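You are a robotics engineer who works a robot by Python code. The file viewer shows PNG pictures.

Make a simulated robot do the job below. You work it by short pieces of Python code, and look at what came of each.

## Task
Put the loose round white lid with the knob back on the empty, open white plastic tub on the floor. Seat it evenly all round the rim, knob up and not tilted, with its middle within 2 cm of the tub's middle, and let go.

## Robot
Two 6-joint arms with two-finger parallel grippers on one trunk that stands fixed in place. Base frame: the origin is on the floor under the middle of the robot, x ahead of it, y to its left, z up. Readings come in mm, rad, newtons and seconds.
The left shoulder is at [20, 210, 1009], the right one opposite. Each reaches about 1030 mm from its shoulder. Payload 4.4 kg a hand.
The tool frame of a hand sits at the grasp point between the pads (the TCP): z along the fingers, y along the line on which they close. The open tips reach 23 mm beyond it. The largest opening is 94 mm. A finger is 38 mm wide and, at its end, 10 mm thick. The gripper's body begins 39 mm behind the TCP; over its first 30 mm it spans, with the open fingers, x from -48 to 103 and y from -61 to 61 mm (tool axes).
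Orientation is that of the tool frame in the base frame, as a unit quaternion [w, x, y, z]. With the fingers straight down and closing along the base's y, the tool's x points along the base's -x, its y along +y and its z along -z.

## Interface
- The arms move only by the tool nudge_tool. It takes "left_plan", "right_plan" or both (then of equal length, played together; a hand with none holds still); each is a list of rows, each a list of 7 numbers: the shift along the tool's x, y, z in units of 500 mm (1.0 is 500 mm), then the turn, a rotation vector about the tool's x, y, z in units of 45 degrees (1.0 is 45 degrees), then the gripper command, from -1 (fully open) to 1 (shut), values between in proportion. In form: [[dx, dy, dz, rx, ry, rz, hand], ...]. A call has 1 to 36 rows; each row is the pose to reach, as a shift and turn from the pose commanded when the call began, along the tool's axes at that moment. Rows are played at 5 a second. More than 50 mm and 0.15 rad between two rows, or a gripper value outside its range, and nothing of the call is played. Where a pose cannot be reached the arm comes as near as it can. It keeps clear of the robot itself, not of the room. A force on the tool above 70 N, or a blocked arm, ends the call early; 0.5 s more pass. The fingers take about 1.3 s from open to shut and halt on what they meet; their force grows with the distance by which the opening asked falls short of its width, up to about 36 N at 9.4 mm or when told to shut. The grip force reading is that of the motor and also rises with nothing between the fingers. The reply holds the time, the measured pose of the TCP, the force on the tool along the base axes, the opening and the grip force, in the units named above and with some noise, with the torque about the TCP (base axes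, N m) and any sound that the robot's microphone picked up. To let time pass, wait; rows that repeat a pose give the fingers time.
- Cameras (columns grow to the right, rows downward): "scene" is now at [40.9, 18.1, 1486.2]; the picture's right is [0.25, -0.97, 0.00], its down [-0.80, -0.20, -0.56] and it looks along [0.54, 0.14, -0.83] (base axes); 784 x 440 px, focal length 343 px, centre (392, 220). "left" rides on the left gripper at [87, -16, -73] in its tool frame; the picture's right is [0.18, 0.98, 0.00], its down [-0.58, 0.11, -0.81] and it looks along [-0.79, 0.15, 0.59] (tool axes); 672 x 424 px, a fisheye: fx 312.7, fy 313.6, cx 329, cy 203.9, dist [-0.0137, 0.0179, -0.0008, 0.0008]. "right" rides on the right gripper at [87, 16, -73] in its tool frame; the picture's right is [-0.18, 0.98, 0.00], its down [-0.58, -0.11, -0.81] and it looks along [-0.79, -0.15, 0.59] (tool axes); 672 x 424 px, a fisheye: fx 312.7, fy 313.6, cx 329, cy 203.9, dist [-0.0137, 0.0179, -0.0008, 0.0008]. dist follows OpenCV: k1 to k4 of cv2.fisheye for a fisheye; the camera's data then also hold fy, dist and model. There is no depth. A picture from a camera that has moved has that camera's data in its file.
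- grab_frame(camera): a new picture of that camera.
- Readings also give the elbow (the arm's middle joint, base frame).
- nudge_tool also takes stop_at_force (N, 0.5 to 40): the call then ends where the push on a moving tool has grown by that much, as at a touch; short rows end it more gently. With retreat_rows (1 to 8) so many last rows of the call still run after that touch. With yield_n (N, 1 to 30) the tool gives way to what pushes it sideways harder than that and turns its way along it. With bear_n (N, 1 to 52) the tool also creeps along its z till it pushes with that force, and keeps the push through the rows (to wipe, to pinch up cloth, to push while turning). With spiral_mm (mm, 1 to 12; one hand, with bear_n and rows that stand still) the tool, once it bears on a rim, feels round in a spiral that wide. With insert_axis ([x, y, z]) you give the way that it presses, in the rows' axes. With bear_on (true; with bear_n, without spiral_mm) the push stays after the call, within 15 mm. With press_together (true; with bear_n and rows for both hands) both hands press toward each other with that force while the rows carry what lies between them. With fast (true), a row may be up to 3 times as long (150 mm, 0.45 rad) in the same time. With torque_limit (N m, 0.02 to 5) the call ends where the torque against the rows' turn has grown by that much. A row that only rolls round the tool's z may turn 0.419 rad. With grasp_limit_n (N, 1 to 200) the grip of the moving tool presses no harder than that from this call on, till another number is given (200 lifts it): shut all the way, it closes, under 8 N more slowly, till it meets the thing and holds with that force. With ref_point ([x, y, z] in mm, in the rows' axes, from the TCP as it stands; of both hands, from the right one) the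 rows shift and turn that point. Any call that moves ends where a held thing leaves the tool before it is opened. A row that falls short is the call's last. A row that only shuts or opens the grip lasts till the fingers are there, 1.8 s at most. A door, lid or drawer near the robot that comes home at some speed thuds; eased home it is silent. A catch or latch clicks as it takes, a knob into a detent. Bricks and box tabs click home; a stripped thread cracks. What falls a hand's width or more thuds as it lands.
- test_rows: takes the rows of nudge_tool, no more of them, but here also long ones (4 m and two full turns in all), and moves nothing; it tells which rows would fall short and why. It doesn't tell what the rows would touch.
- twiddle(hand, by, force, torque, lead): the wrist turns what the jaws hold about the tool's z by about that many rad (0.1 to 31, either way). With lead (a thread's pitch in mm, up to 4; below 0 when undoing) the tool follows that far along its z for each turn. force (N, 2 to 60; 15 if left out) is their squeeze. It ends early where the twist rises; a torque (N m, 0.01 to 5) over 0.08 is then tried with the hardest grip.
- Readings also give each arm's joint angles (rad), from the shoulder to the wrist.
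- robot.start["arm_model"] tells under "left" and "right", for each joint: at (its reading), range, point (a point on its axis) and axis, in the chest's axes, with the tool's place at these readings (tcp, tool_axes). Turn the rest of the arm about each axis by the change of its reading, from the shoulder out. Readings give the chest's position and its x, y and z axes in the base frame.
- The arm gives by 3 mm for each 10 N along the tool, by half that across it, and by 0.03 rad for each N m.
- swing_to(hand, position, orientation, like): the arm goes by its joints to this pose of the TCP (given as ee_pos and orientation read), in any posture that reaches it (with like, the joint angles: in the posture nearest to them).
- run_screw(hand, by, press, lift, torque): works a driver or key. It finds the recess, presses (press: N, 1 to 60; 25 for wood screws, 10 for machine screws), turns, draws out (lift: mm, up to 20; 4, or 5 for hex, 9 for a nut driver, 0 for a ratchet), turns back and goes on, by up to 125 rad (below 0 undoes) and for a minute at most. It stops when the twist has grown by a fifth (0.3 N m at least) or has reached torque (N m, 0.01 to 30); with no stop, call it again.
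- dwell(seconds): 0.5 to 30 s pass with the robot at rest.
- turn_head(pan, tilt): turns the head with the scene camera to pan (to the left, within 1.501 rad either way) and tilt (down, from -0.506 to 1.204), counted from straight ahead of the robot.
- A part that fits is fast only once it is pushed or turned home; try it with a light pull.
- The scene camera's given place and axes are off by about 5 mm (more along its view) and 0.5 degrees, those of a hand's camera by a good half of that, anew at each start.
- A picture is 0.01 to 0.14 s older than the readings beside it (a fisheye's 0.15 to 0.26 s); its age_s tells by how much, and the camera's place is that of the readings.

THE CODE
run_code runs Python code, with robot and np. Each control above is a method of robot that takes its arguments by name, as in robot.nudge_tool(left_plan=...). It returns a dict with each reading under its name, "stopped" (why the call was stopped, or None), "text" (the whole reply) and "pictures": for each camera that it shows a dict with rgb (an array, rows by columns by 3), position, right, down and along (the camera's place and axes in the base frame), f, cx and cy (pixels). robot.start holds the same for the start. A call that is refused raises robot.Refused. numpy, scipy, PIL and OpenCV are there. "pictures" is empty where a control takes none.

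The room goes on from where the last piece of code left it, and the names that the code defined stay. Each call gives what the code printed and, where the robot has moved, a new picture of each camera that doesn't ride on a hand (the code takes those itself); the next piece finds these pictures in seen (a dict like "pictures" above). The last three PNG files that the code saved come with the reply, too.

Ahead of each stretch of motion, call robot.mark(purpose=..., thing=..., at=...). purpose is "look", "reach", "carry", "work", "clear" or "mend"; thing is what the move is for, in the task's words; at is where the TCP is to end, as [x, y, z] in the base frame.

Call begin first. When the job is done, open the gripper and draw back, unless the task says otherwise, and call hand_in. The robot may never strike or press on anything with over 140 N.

Request:
begin()

```text
The code runs in /workdir/runs/start0.
time_s: 0.0
left_ee_pos: [662.7, 221.2, 1044.1]
left_orientation: [0.0, 0.0, 1.0, -0.001]
left_ft_force: [0.3, 0.4, 0.3]
left_torque: [0.01, -0.01, 0.01]
left_width: 94.0
left_grasp_force: 0.1
left_joint angles: [-0.197, 0.606, 0.0, 1.578, -0.394, 1.065, 0.408]
left_elbow: [312.2, 279.3, 1366.1]
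right_ee_pos: [548.3, -189.6, 996.1]
right_orientation: [0.0, 0.0, 1.0, 0.0]
right_ft_force: [0.2, 0.4, 0.7]
right_torque: [0.0, -0.03, 0.02]
right_width: 94.0
right_grasp_force: 0.0
right_joint angles: [-0.26, 0.468, 0.0, 2.028, -0.48, 0.799, 0.623]
right_elbow: [258.9, -289.2, 1406.9]
chest position: [0.1, -1.1, 1009.1]
chest axes: [[1.0, 0.0, 0.0], [0.0, 1.0, 0.0], [0.0, 0.0, 1.0]]
head pan, tilt: [0.25, 0.976]
at 0 s; pictures: scene
```

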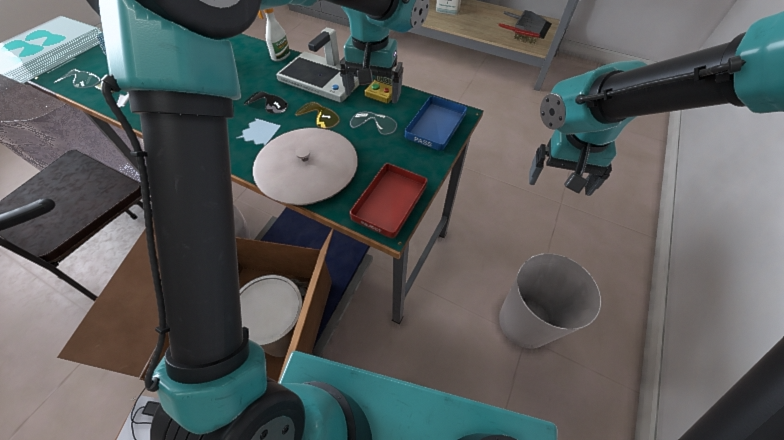

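```python
from PIL import Image
import json
print(robot.start.keys())
print(robot.start['arm_model'])
p=robot.start['pictures']['scene']
print({k:v for k,v in p.items() if k!='rgb'})
Image.fromarray(p['rgb']).resize((1568,880),Image.LANCZOS).save('scene0.png')
P={}
P['s0']=p
for c in ['left','right']:
    r=robot.grab_frame(camera=c)
    q=r['pictures'][c]
    P[c+'0']=q
    print({k:v for k,v in q.items() if k!='rgb'})
    Image.fromarray(q['rgb']).resize((1344,848),Image.LANCZOS).save(c+'0.png')
```

```text
dict_keys(['stopped', 'text', 'time_s', 'left_ee_pos', 'left_orientation', 'left_ft_force', 'left_torque', 'left_width', 'left_grasp_force', 'left_joint angles', 'left_elbow', 'right_ee_pos', 'right_orientation', 'right_ft_force', 'right_torque', 'right_width', 'right_grasp_force', 'right_joint angles', 'right_elbow', 'chest position', 'chest axes', 'head pan, tilt', 'pictures', 'arm_model'])
{'left': {'at': [-0.19722, 0.60633, 0.0, 1.57708, -0.39462, 1.06413, 0.40893], 'range': [[-2.25147, 2.25147], [-1.46608, 2.05949], [0.0, 0.0], [0.03491, 2.56563], [-2.86234, 2.86234], [-2.00713, 2.00713], [-3.00197, 3.00197]], 'point': [[20.0, 148.4, -167.7], [20.0, 209.6, 0.0], [98.4, 234.4, 113.7], [314.3, 278.1, 359.2], [432.6, 244.0, 334.8], [662.7, 221.2, 212.5], [662.7, 221.2, 142.5]], 'axis': [[0.0, 0.3429, 0.9394], [0.196, 0.9212, -0.3363], [0.0, 0.0, 0.0], [0.196, 0.9212, -0.3363], [-0.8023, 0.3478, 0.4852], [0.3977, 0.9175, -0.0001], [-0.0001, 0.0001, 1.0]], 'slides': [False, False, False, False, False, False, False], 'tcp': [662.7, 221.2, 35.5], 'tool_axes': [[-1.0, 0.0001, -0.0001], [0.0001, 1.0, -0.0001], [0.0001, -0.0001, -1.0]]}, 'right': {'at': [-0.25988, 0.46757, 0.0, 2.02737, -0.48014, 0.80006, 0.62378], 'range': [[-2.25147, 2.25147], [-1.46608, 2.05949], [0.0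, 0.0], [0.03491, 2.56563], [-2.86234, 2.86234], [-2.00713, 2.00713], [-3.00197, 3.00197]], 'point': [[20.0, -148.4, -167.7], [20.0, -209.6, 0.0], [81.1, -237.3, 123.2], [259.1, -286.7, 396.5], [359.7, -237.6, 340.0], [547.6, -189.4, 164.6], [547.6, -189.4, 94.6]], 'axis': [[0.0, 0.3429, -0.9394], [-0.2569, 0.9078, 0.3314], [0.0, 0.0, 0.0], [-0.2569, 0.9078, 0.3314], [0.5822, 0.4191, -0.6967], [-0.5842, 0.8116, 0.0], [-0.0001, 0.0, -1.0]], 'slides': [False, False, False, False, False, False, False], 'tcp': [547.6, -189.4, -12.4], 'tool_axes': [[-1.0, -0.0001, 0.0001], [-0.0001, 1.0, 0.0], [-0.0001, 0.0, -1.0]]}}
{'position': array([  40.9,   18.1, 1486.2]), 'right': array([ 0.2474, -0.9689,  0.    ]), 'down': array([-0.8027, -0.2049, -0.5601]), 'along': array([ 0.5427,  0.1385, -0.8284]), 'f': 342.9, 'cx': 392.0, 'cy': 220.0, 'age_s': 0.049}
{'position': array([ 575.5,  205.1, 1117.3]), 'right': array([-1.842e-01,  9.829e-01,  7.000e-04]), 'down': array([0.5808, 0.1083, 0.8068]), 'along': array([ 0.793 ,  0.149 , -0.5908]), 'f': 312.7, 'cx': 329.0, 'cy': 203.9, 'fy': 313.6, 'dist': array([-0.0137,  0.0179, -0.0008,  0.0008]), 'model': 'fisheye', 'age_s': 0.224}
{'position': array([ 460.2, -173.3, 1070.6]), 'right': array([0.1825, 0.9832, 0.0011]), 'down': array([ 0.5825, -0.1089,  0.8055]), 'along': array([ 0.7921, -0.1464, -0.5926]), 'f': 312.7, 'cx': 329.0, 'cy': 203.9, 'fy': 313.6, 'dist': array([-0.0137,  0.0179, -0.0008,  0.0008]), 'model': 'fisheye', 'age_s': 0.226}
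at 0 s; pictures: scene0.png, left0.png, right0.png
```

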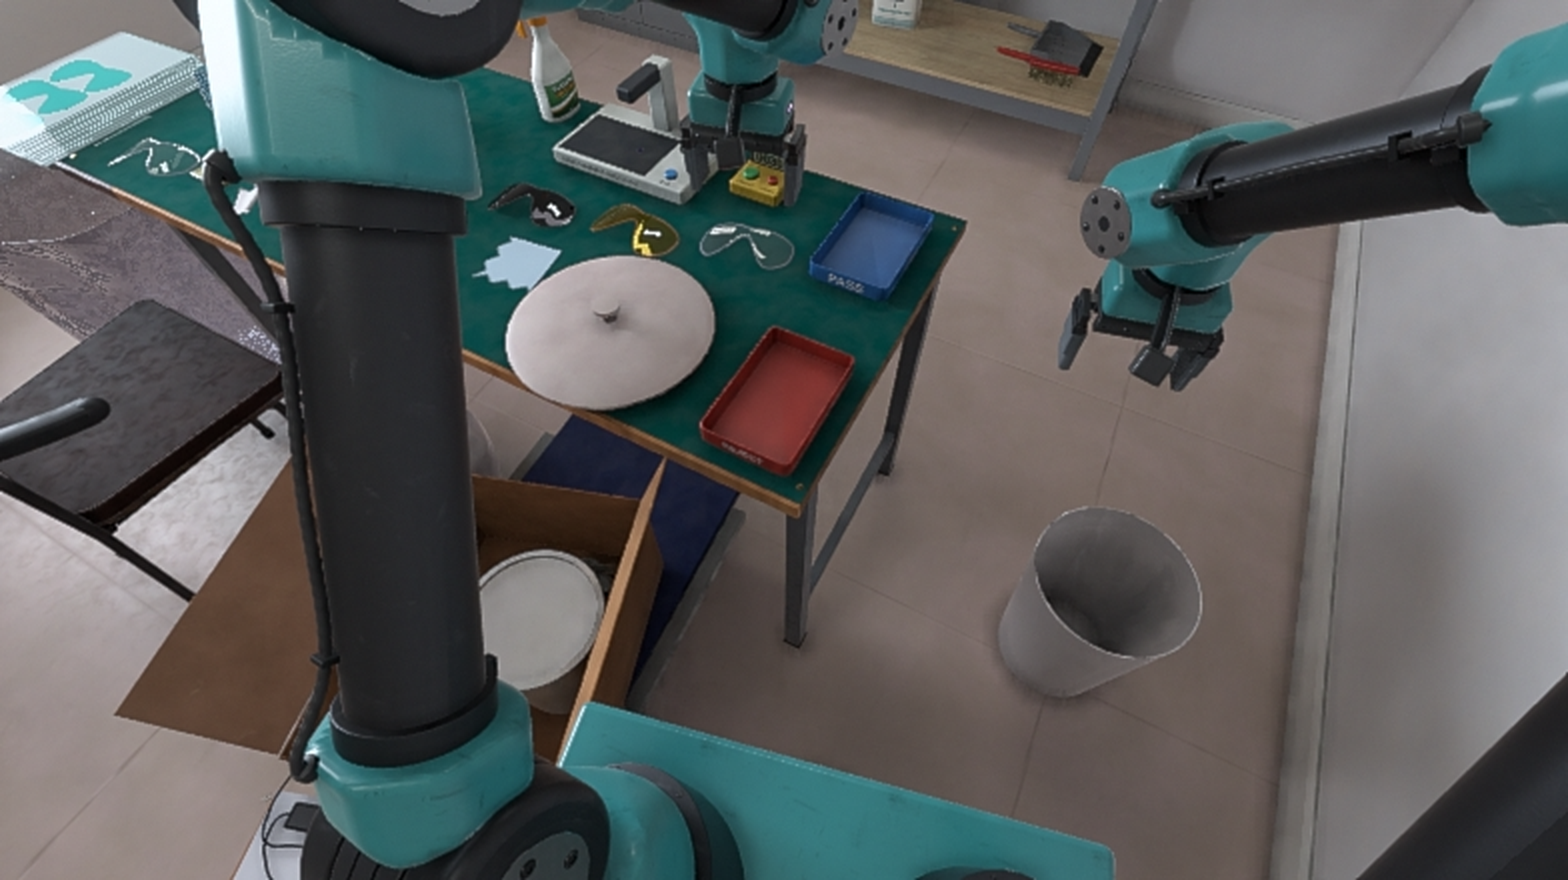

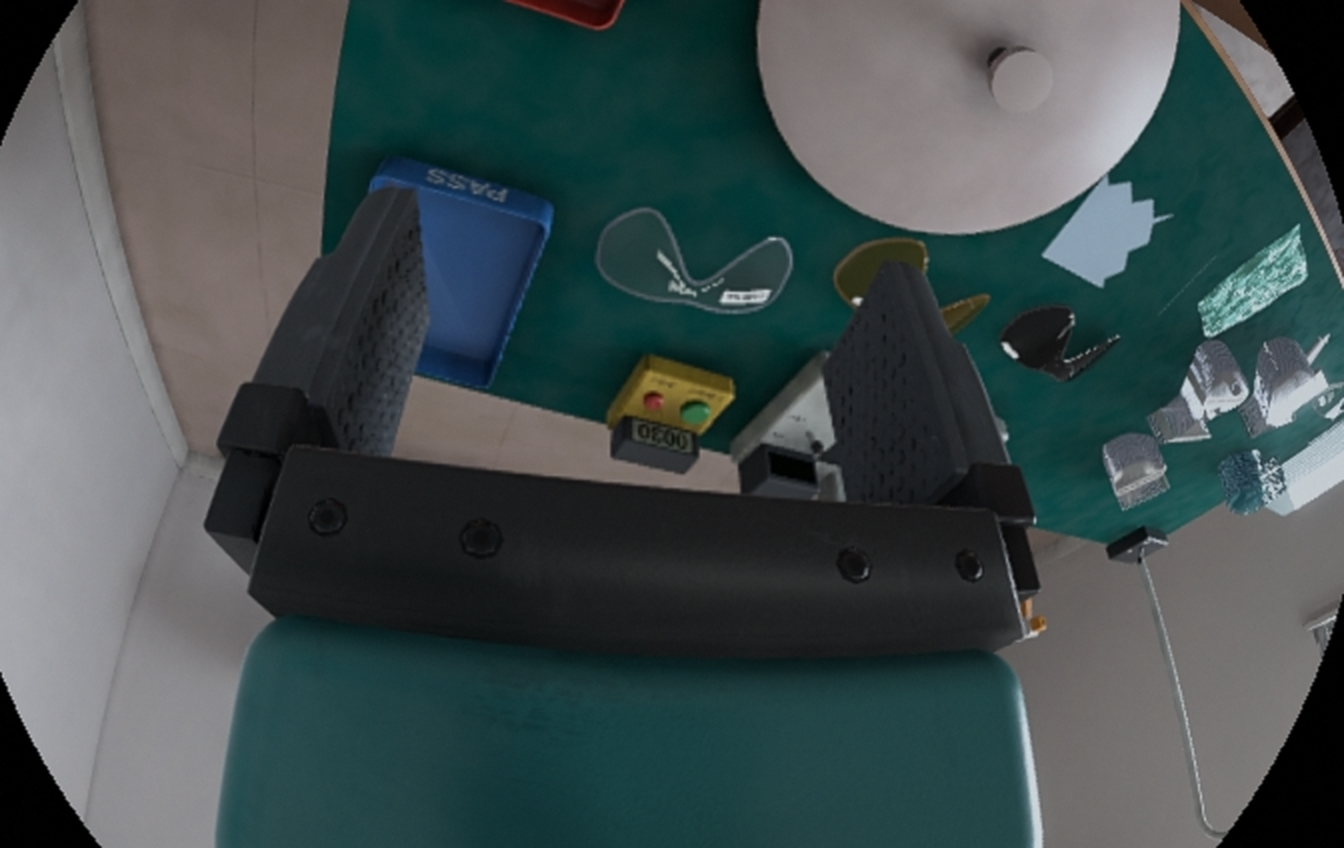

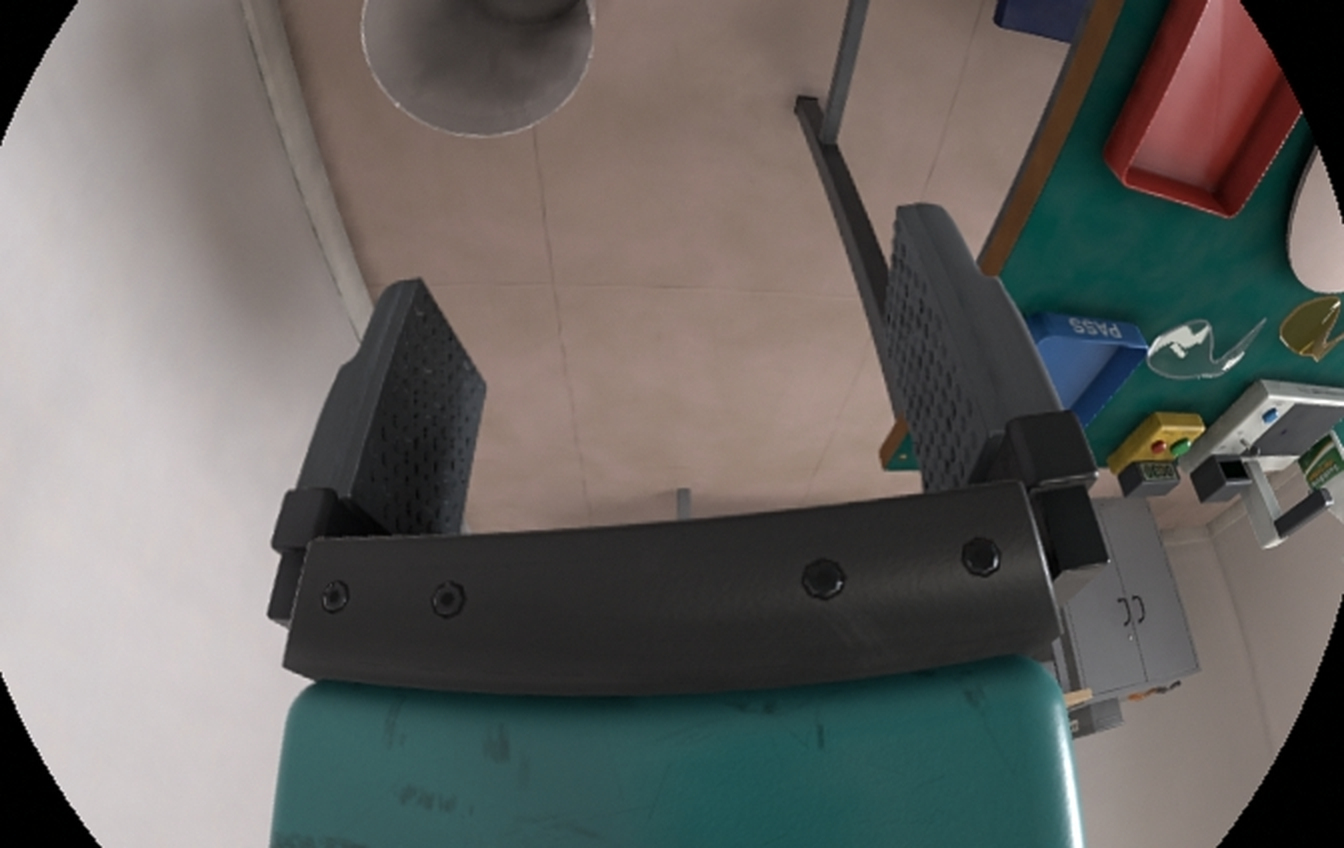

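```python
import cv2
from scipy.spatial.transform import Rotation as Rot
from scipy.optimize import least_squares
def ray(q,u,v):
    if q.get('model')=='fisheye':
        K=np.array([[q['f'],0,q['cx']],[0,q['fy'],q['cy']],[0,0,1]])
        xd=(u-q['cx'])/q['f']; yd=(v-q['cy'])/q['fy']
        td=np.hypot(xd,yd); t=td; k=q['dist']
        for _ in range(20):
            t=t-(t*(1+k[0]*t**2+k[1]*t**4+k[2]*t**6+k[3]*t**8)-td)/(1+3*k[0]*t**2+5*k[1]*t**4+7*k[2]*t**6+9*k[3]*t**8)
        s=np.sin(t)/max(td,1e-9)
        d=q['right']*xd*s+q['down']*yd*s+q['along']*np.cos(t)
    else:
        d=q['right']*(u-q['cx'])/q['f']+q['down']*(v-q['cy'])/q['f']+q['along']
    return d/np.linalg.norm(d)
def proj(q,X):
    X=np.atleast_2d(X)-q['position']
    x=X@q['right'];y=X@q['down'];z=X@q['along']
    if q.get('model')=='fisheye':
        r=np.hypot(x,y);t=np.arctan2(r,z);k=q['dist']
        td=t*(1+k[0]*t**2+k[1]*t**4+k[2]*t**6+k[3]*t**8)
        return np.c_[q['cx']+q['f']*td*x/r,q['cy']+q['fy']*td*y/r]
    return np.c_[q['cx']+q['f']*x/z,q['cy']+q['f']*y/z]
def onz(q,u,v,z):
    d=ray(q,u,v);return q['position']+d*(z-q['position'][2])/d[2]
def tri(obs):
    A=np.zeros((3,3));b=np.zeros(3)
    for q,u,v in obs:
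        d=ray(q,u,v);M=np.eye(3)-np.outer(d,d);A+=M;b+=M@q['position']
    X=np.linalg.solve(A,b)
    return X,[np.round(proj(q,X)[0]-[u,v],1) for q,u,v in obs]
def crop(q,x0,y0,x1,y1,s,name,gain=1.0,pts=None):
    im=Image.fromarray(np.clip(q['rgb'][y0:y1,x0:x1]*gain,0,255).astype(np.uint8)).resize(((x1-x0)*s,(y1-y0)*s),Image.BICUBIC)
    a=np.array(im)
    if pts is not None:
        for col,pp in pts:
            for u,v in pp:
                cv2.circle(a,(int((u-x0+.5)*s),int((v-y0+.5)*s)),1,col,-1)
    Image.fromarray(a).save(name)
crop(P['s0'],480,235,620,365,8,'a.png',1.4)
crop(P['s0'],225,110,375,250,8,'b.png',1.1)
crop(P['left0'],360,0,610,130,6,'c.png',1.3)
```

```text
at 0 s; pictures: a.png, b.png, c.png
```

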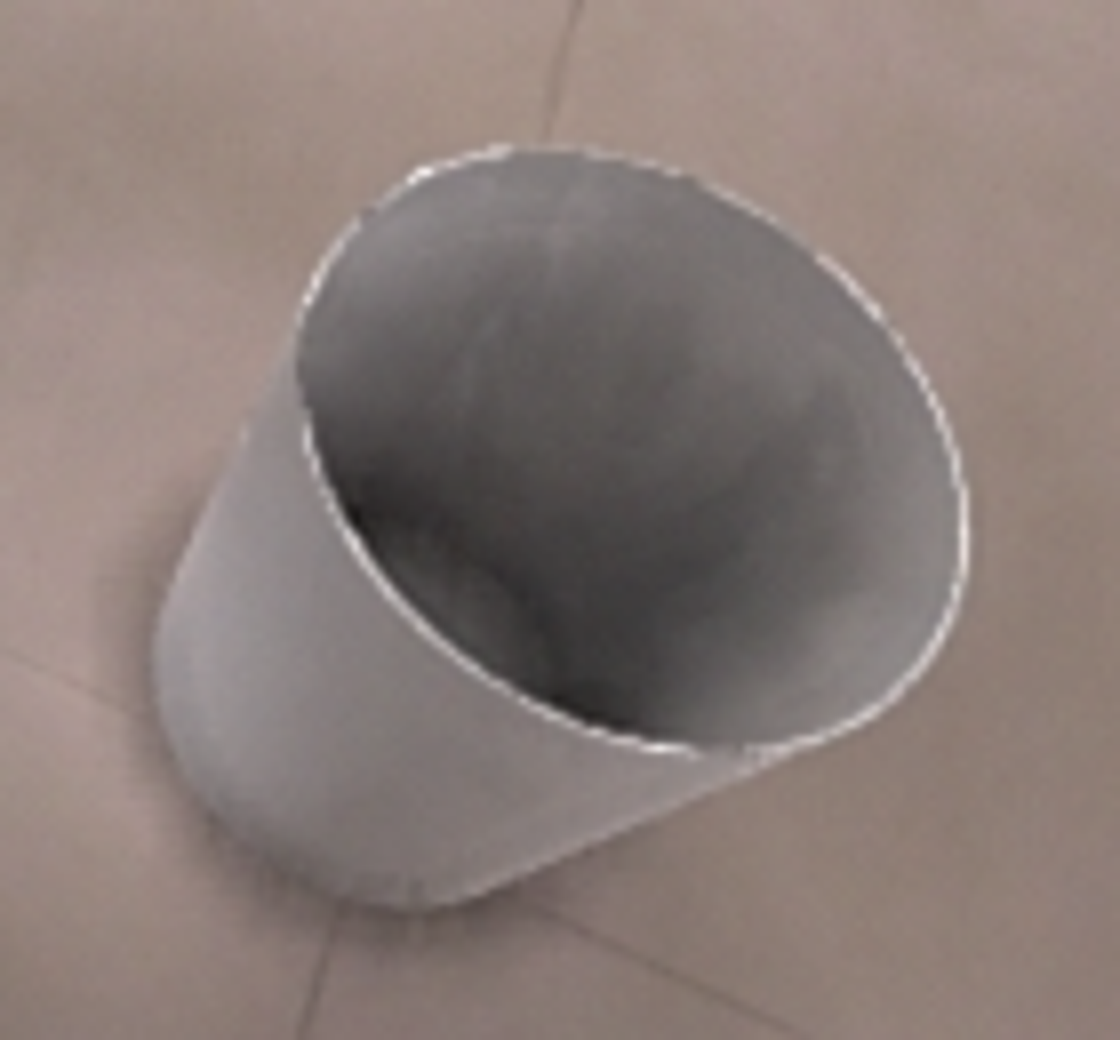

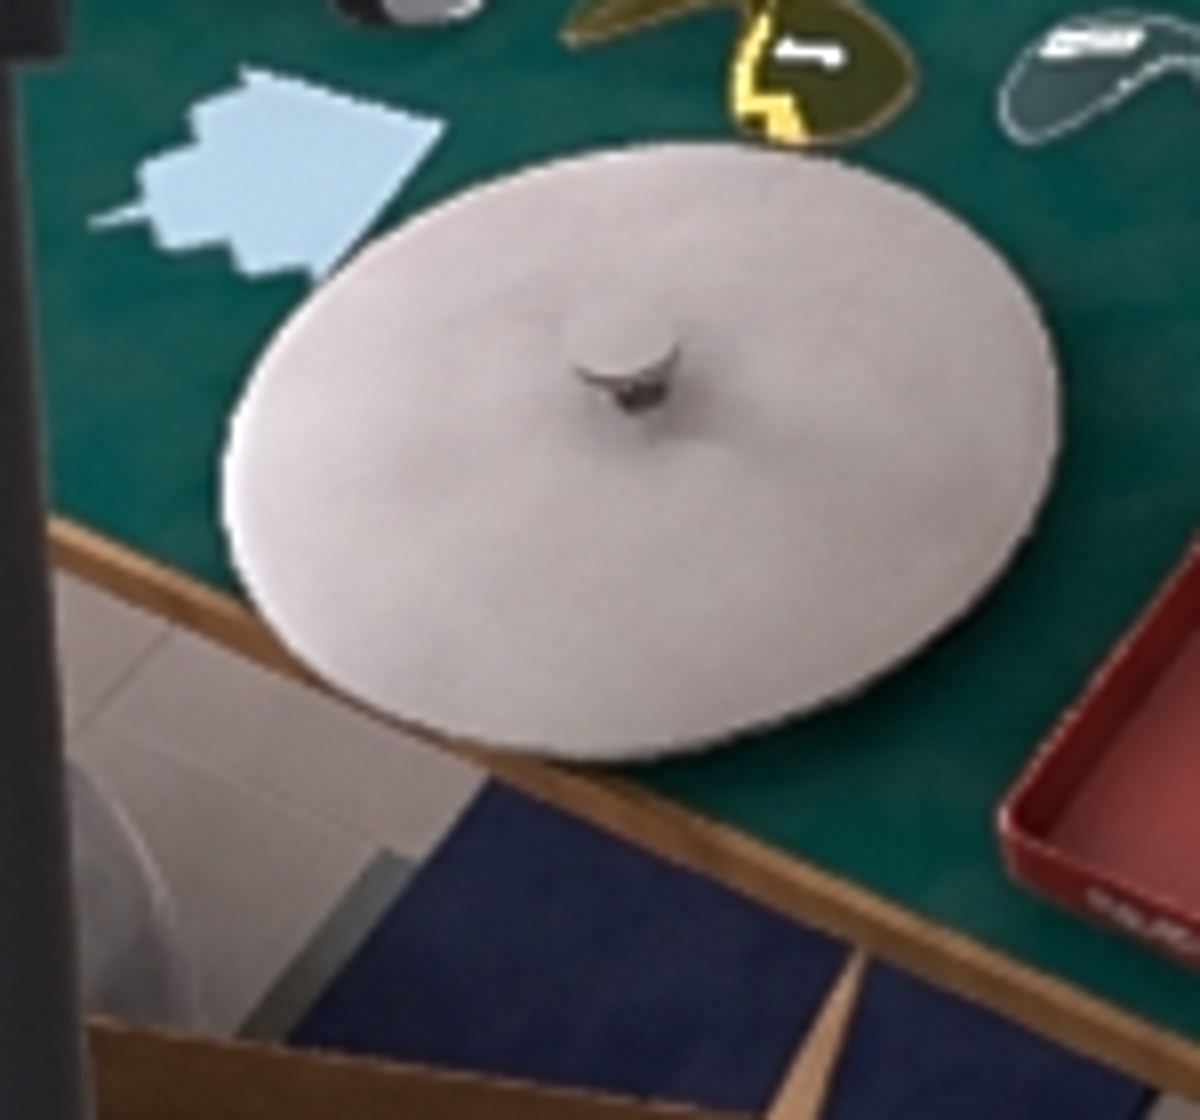

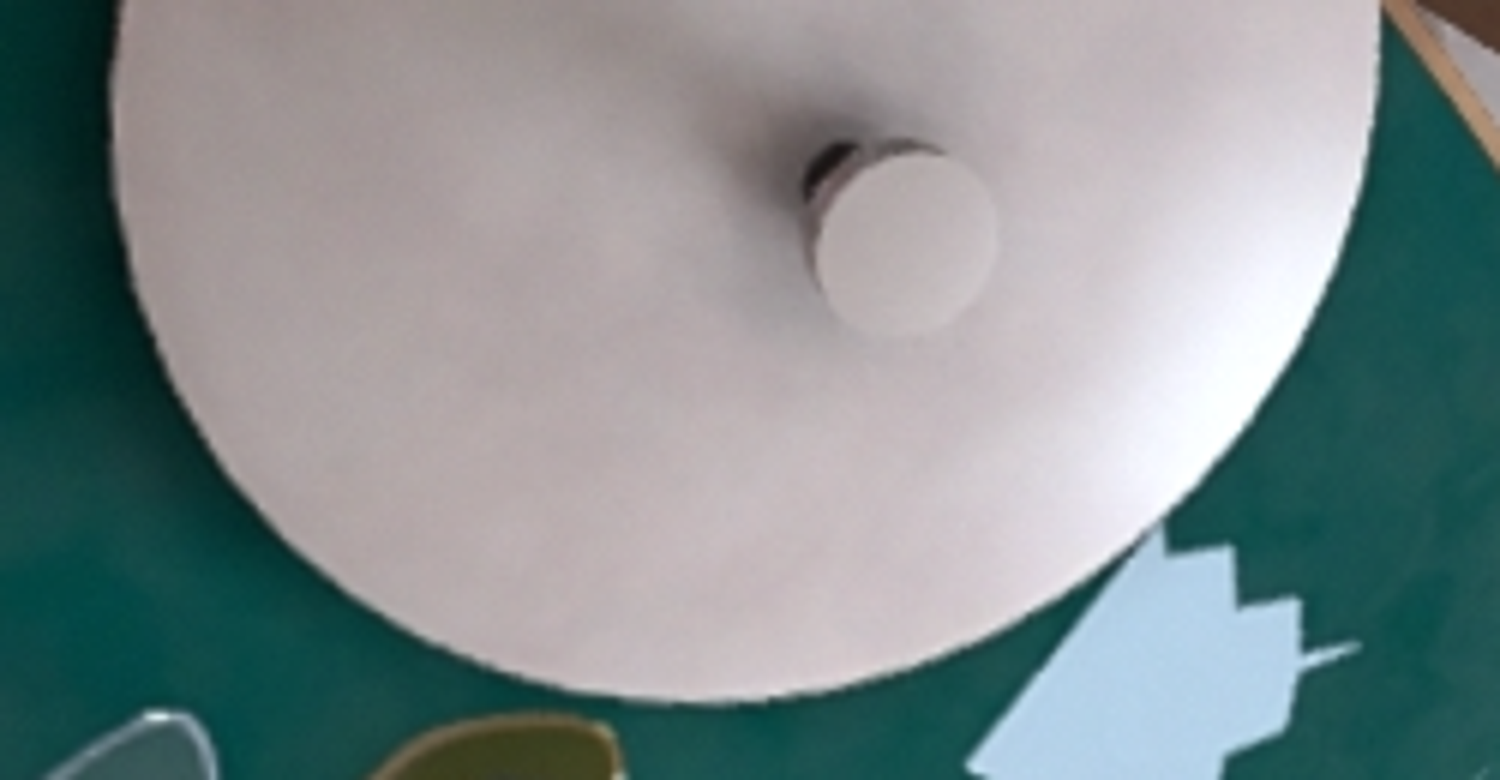

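```python
def c2p(pts,x0,y0,s): return np.array([[x0+u/s-.5,y0+v/s-.5] for u,v in pts])
S=P['s0'];L=P['left0'];Rr=P['right0']
ks=c2p([(625,340)],225,110,8)[0]; kl=c2p([(906,244)],360,0,6)[0]
print('knob',tri([(S,*ks),(L,*kl)]))
# cloth corner as check
print('cloth',tri([(S,*c2p([(445,122)],225,110,8)[0]),(L,*c2p([(968,767)],360,0,6)[0])]))
print('cloth',tri([(S,*c2p([(90,223)],225,110,8)[0]),(L,*c2p([(1360,645)],360,0,6)[0])]))
lidS=c2p([(222,490),(245,405),(320,285),(450,192),(600,150),(720,142),(850,158),(980,225),(1045,330),(1060,420),(1030,530),(940,630),(800,715),(600,758),(450,742),(320,680),(245,590)],225,110,8)
lidL=c2p([(118,10),(110,120),(130,280),(200,440),(320,575),(480,665),(700,703),(900,675),(1080,590),(1230,445),(1330,280),(1378,100),(1381,20)],360,0,6)
def fitc(obs,x0):
    def f(x):
        r=[]
        for q,pp in obs:
            for u,v in pp:
                X=onz(q,u,v,x[2]); r.append((np.hypot(*(X[:2]-x[:2]))-x[3])/np.linalg.norm(X-q['position'])*q['f'])
        return r
    s=least_squares(f,x0);return s.x.round(1),np.std(s.fun).round(2)
print('lid',fitc([(S,lidS),(L,lidL)],[550,350,750,130]))
tubS=c2p([(300,330),(335,250),(420,175),(500,150),(600,153),(700,185),(820,260),(900,345),(950,450),(965,540),(945,620),(880,705),(800,745),(680,750),(560,718),(450,650),(370,570),(315,460)],480,235,8)
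crop(Rr,165,0,315,85,8,'a.png',1.3)
for z in [300,350,400,450,500]:
    X=np.array([onz(S,u,v,z) for u,v in tubS])
    s=least_squares(lambda x:np.hypot(X[:,0]-x[0],X[:,1]-x[1])-x[2],[500,-400,130]);print(z,s.x.round(1),np.std(s.fun).round(2))
botS=c2p([(155,660),(170,740),(215,815),(300,880),(400,908),(450,903)],480,235,8)
X=np.array([onz(S,u,v,0) for u,v in botS]);print(X.round())
s=least_squares(lambda x:np.hypot(X[:,0]-x[0],X[:,1]-x[1])-x[2],[600,-400,130]);print(s.x.round(1),np.std(s.fun).round(2))
```

```text
knob (array([652.21859819, 432.24466519, 798.36832985]), [array([-0. , -0.1]), array([-0.1, -0.1])])
cloth (array([801.75327717, 586.35111002, 738.96370195]), [array([ 0., -0.]), array([-0., -0.])])
cloth (array([712.60115274, 696.29255319, 739.37217373]), [array([-0. , -0.1]), array([-0.1, -0.1])])
lid (array([652.4, 431.6, 757.3, 151.3]), np.float64(0.51))
300 [ 674.2 -449.3  147. ] 0.8
350 [ 647.5 -429.6  140.8] 0.77
400 [ 620.8 -409.9  134.6] 0.74
450 [ 594.2 -390.2  128.4] 0.7
500 [ 567.5 -370.5  122.2] 0.67
[[ 632. -315.    0.]
 [ 590. -327.    0.]
 [ 556. -353.    0.]
 [ 533. -398.    0.]
 [ 531. -450.    0.]
 [ 540. -475.    0.]]
[ 639.5 -425.8  110.7] 0.26
at 0 s; pictures: a.png
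```

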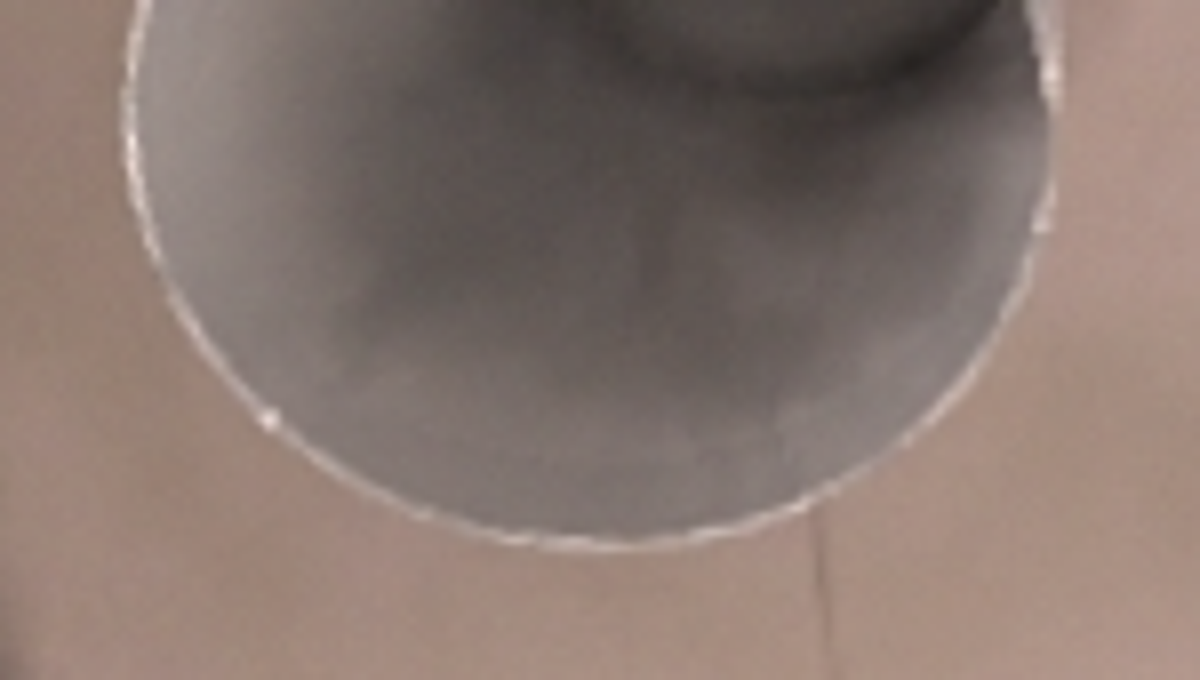

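```python
tubR=c2p([(142,10),(128,120),(145,230),(195,330),(270,420),(400,508),(520,540),(620,546),(720,533),(810,500),(920,430),(1000,320),(1042,220),(1051,80)],165,0,8)
print(fitc([(S,tubS),(Rr,tubR)],[640,-425,360,140]))
# knob size
kl_pts=c2p([(815,250),(840,190),(900,152),(960,165),(998,225),(975,300),(905,338),(840,315)],360,0,6)
X=np.array([onz(L,u,v,798.4) for u,v in kl_pts])
s=least_squares(lambda x:np.hypot(X[:,0]-x[0],X[:,1]-x[1])-x[2],[650,430,20]);print(s.x.round(1),np.std(s.fun).round(2))
crop(S,290,143,320,170,30,'a.png',1.1)
crop(L,485,15,535,65,20,'b.png',1.3)
crop(Rr,600,40,672,190,6,'c.png',1.3)
def Rq(q): return Rot.from_quat([q[1],q[2],q[3],q[0]])
def row(p0,R0,p,R,g):
    d=R0.inv().apply(np.array(p)-p0)/500
    r=(R0.inv()*R).as_rotvec()/(np.pi/4)
    return [*map(float,d),*map(float,r),float(g)]
Rd=Rq([0,0,1,0])
def Ry(deg): return Rot.from_euler('z',deg,degrees=True)*Rd
st=robot.start
for h in ['left','right']:
    p0=np.array(st[h+'_ee_pos']);R0=Rq(st[h+'_orientation'])
    for yaw in [0,-45,45]:
        r=robot.test_rows(**{h+'_plan':[row(p0,R0,[652,432,790],Ry(yaw),-1),row(p0,R0,[652,432,900],Ry(yaw),-1),row(p0,R0,[640,-425,900],Ry(yaw),-1),row(p0,R0,[640,-425,400],Ry(yaw),-1)]})
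        print(h,yaw,r['text'])
```

```text
(array([ 671.2, -446.7,  308.8,  148.6]), np.float64(0.67))
[652.7 433.4  20.8] 0.27
left 0 left hand would fall short: row 3, 4 (row 3: the arm would meet the other arm; short by 370.0 mm and 0.0 rad; no clear posture reaches the last pose from here)
left -45 left hand would fall short: row 3, 4 (row 3: the arm would meet the other arm; short by 370.0 mm and 0.0 rad; no clear posture reaches the last pose from here)
left 45 left hand would fall short: row 3, 4 (row 3: the arm would meet the other arm; short by 370.0 mm and 0.0 rad; no clear posture reaches the last pose from here)
right 0 right hand would fall short: row 1, 2, 3 (row 1: the arm would meet the other arm; short by 318.0 mm and 0.0 rad; another posture of the arm reaches the last pose)
right -45 right hand would fall short: row 1, 2, 3 (row 1: the arm would meet the other arm; short by 318.0 mm and 0.367 rad; another posture of the arm reaches the last pose)
right 45 right hand would fall short: row 1, 2, 3 (row 1: the arm would meet the other arm; short by 318.0 mm and 0.367 rad; another posture of the arm reaches the last pose)
at 0 s; pictures: scene, a.png, b.png, c.png
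```

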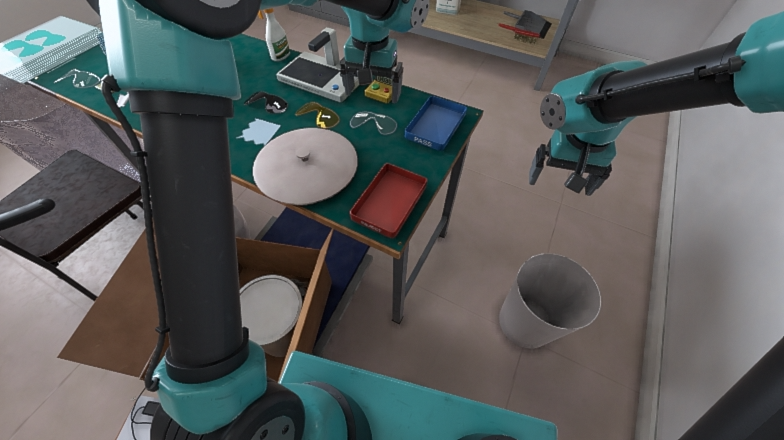

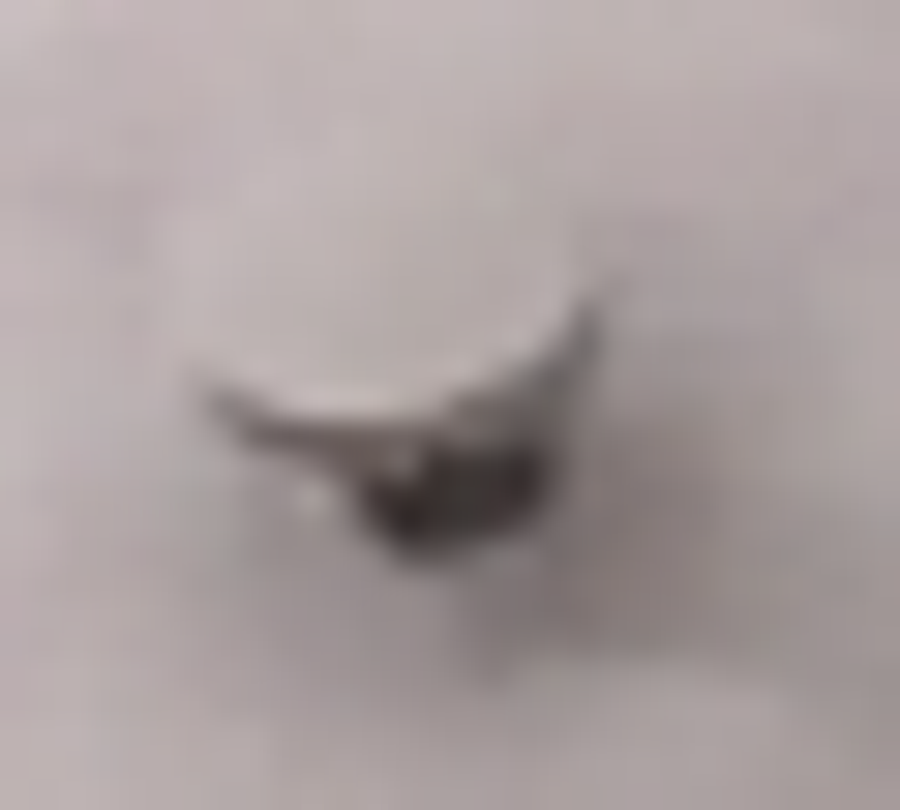

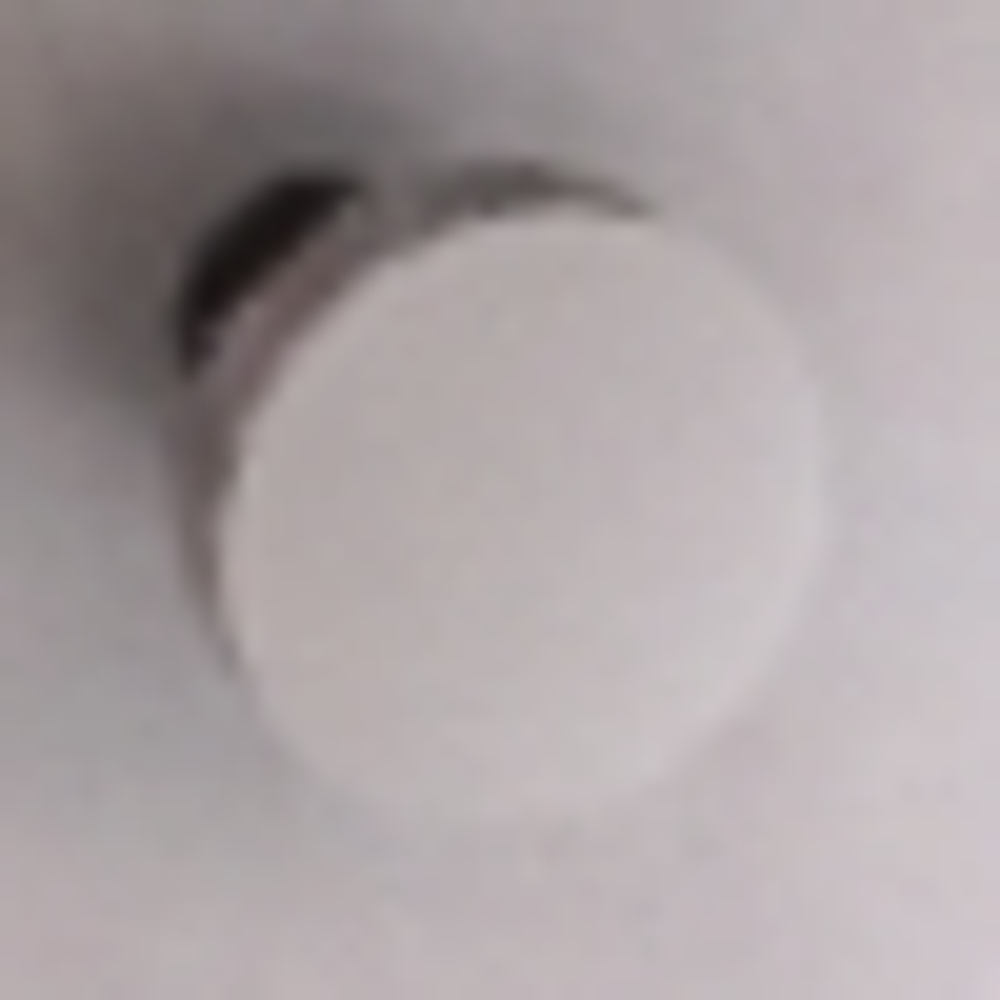

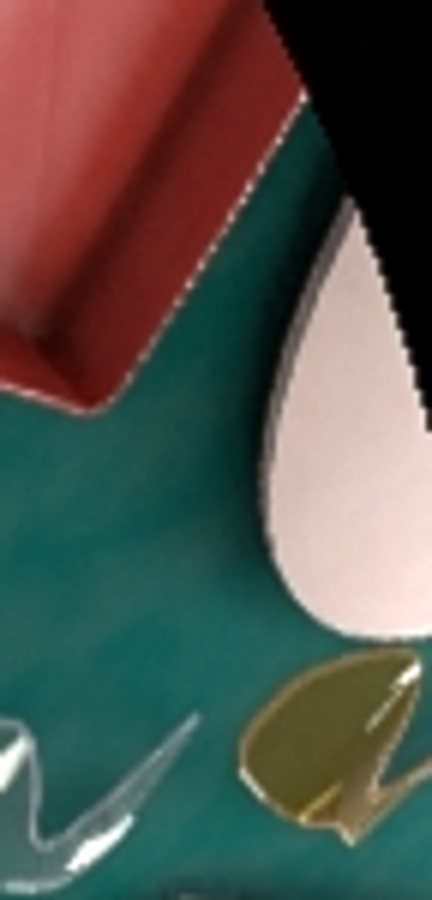

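```python
AM=robot.start['arm_model'];CH=np.array([0,0,1009.])
def fk(h,q,full=False):
    m=AM[h];R=np.eye(3);t=np.zeros(3);pts=[]
    for i in range(7):
        a=np.array(m['axis'][i]);p=np.array(m['point'][i])
        pts.append(R@p+t+CH)
        if np.linalg.norm(a)<.5: continue
        Ri=Rot.from_rotvec(a/np.linalg.norm(a)*(q[i]-m['at'][i])).as_matrix()
        t=R@(p-Ri@p)+t;R=R@Ri
    X=R@np.array(m['tcp'])+t+CH;RR=Rot.from_matrix(R@np.array(m['tool_axes']).T)
    return (X,RR,pts) if full else (X,RR)
def ik(h,p,R,q0):
    idx=[0,1,3,4,5,6];rg=np.array(AM[h]['range'])[idx]
    def f(x):
        q=np.zeros(7);q[idx]=x;X,RR=fk(h,q)
        return np.r_[X-p,300*(RR*R.inv()).as_rotvec()]
    s=least_squares(f,np.clip(np.array(q0)[idx],rg[:,0]+1e-3,rg[:,1]-1e-3),bounds=(rg[:,0],rg[:,1]))
    q=np.zeros(7);q[idx]=s.x;return q,np.linalg.norm(s.fun)
def Rt(yaw,tilt): return Rot.from_euler('z',yaw,degrees=True)*Rot.from_euler('y',-tilt,degrees=True)*Rd
print(Rt(45,25).as_matrix().round(2))
q0=st['right_joint angles']
for yaw in [30,45]:
  for tilt in [10,15,20,25,30,35]:
    for z in [795,880]:
        q,e=ik('right',np.array([652,432,z]),Rt(yaw,tilt),q0);print(yaw,tilt,z,q.round(2),round(e,1),fk('right',q,True)[2][3].round())
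for yaw in [-20,0,20,45]:
    q,e=ik('right',np.array([650,-430,380]),Rt(yaw,25),q0);print(yaw,q.round(2),round(e,1),fk('right',q,True)[2][3].round())
print('table corners',onz(S,399,253,739).round(),onz(S,483,110,739).round(),onz(S,232,175,739).round())
print('tray',[onz(S,u,v,775).round() for u,v in [(350,212),(394,235),(427,179),(387,163)]])
print('wall',onz(S,640,400,0).round(),onz(S,662,150,0).round())
```

```text
[[-0.64 -0.71  0.3 ]
 [-0.64  0.71  0.3 ]
 [-0.42  0.   -0.91]]
30 10 795 [-0.84  1.78  0.    0.26 -0.31  1.18  0.42] 21.0 [319. 152. 996.]
30 10 880 [-0.87  1.68  0.    0.26 -0.3   1.28  0.41] 21.3 [ 318.  151. 1042.]
30 15 795 [-0.85  1.78  0.    0.27 -0.35  1.11  0.44] 8.4 [318. 153. 994.]
30 15 880 [-0.87  1.69  0.    0.26 -0.33  1.21  0.42] 8.4 [ 317.  153. 1041.]
30 20 795 [-0.85  1.69  0.    0.49 -0.43  0.92  0.52] 0.0 [ 324.  147. 1035.]
30 20 880 [-0.87  1.59  0.    0.49 -0.4   1.02  0.5 ] 0.0 [ 321.  143. 1083.]
30 25 795 [-0.85  1.61  0.    0.73 -0.56  0.72  0.67] 0.0 [ 329.  137. 1074.]
30 25 880 [-0.87  1.5   0.    0.73 -0.51  0.82  0.61] 0.0 [ 322.  131. 1123.]
30 30 795 [-0.84  1.55  0.    0.9  -0.76  0.56  0.86] 0.0 [ 333.  129. 1097.]
30 30 880 [-0.87  1.45  0.    0.89 -0.65  0.66  0.76] 0.0 [ 323.  121. 1146.]
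30 35 795 [-0.82  1.52  0.    1.04 -1.07  0.44  1.15] 0.0 [ 341.  118. 1111.]
30 35 880 [-0.86  1.41  0.    1.03 -0.88  0.52  0.98] 0.0 [ 326.  111. 1162.]
45 10 795 [-0.83  1.78  0.    0.25 -0.27  1.18  0.13] 20.4 [322. 150. 996.]
45 10 880 [-0.86  1.68  0.    0.25 -0.26  1.28  0.13] 20.7 [ 321.  149. 1042.]
45 15 795 [-0.83  1.78  0.    0.25 -0.28  1.11  0.14] 7.5 [322. 149. 994.]
45 15 880 [-0.86  1.68  0.    0.25 -0.26  1.21  0.13] 7.5 [ 321.  149. 1041.]
45 20 795 [-0.83  1.68  0.    0.5  -0.32  0.89  0.19] 0.0 [ 330.  141. 1041.]
45 20 880 [-0.86  1.58  0.    0.51 -0.3   0.99  0.18] 0.0 [ 327.  137. 1089.]
45 25 795 [-0.83  1.59  0.    0.72 -0.39  0.68  0.28] 0.0 [ 335.  131. 1078.]
45 25 880 [-0.85  1.49  0.    0.72 -0.36  0.78  0.25] 0.0 [ 328.  124. 1127.]
45 30 795 [-0.82  1.54  0.    0.87 -0.51  0.5   0.39] 0.0 [ 339.  123. 1100.]
45 30 880 [-0.85  1.44  0.    0.87 -0.44  0.61  0.34] 0.0 [ 329.  114. 1150.]
45 35 795 [-0.81  1.51  0.    1.02 -0.75  0.33  0.63] 0.0 [ 344.  113. 1115.]
45 35 880 [-0.84  1.4   0.    1.   -0.58  0.44  0.48] 0.0 [ 331.  105. 1166.]
-20 [ 0.55  1.6   0.    0.92  1.57 -0.17 -1.9 ] 0.0 [ 417. -420.  874.]
0 [ 0.51  1.58  0.    1.04  0.56 -0.06 -1.16] 13.9 [ 429. -406.  887.]
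20 [ 0.53  1.57  0.    1.19 -0.62 -0.08 -0.32] 0.0 [ 424. -416.  889.]
45 [ 0.7   1.6   0.    1.07 -2.47 -0.28  0.96] 0.0 [ 375. -474.  854.]
table corners [439. 102. 739.] [1038.  -43.  739.] [568. 629. 739.]
tray [array([504., 247., 775.]), array([465., 121., 775.]), array([661.,  78., 775.]), array([691., 199., 775.])]
wall [ 438. -869.    0.] [ 1917. -1194.     0.]
at 0 s; pictures: none, as the robot has not moved
```

```python
def avg(c,n=8):
    qs=[robot.grab_frame(camera=c)['pictures'][c] for _ in range(n)]
    q=dict(qs[-1]);q['rgb']=np.mean([x['rgb'].astype(float) for x in qs],0)
    for k in ['position','right','down','along']: q[k]=np.mean([x[k] for x in qs],0)
    return q
S=avg('scene');L=avg('left');Rr=avg('right')
print(Rr['position'],Rr['along'],L['position'],L['along'])
crop(S,480,235,620,365,8,'a.png',1.5)
crop(S,380,90,680,340,4,'b.png',1.4)
crop(Rr,100,0,560,280,3,'c.png',1.4)
```

```text
[ 460.2 -173.3 1070.6] [ 0.7921 -0.1464 -0.5926] [ 575.5  205.1 1117.3] [ 0.793   0.149  -0.5908]
at 0 s; pictures: a.png, b.png, c.png
```

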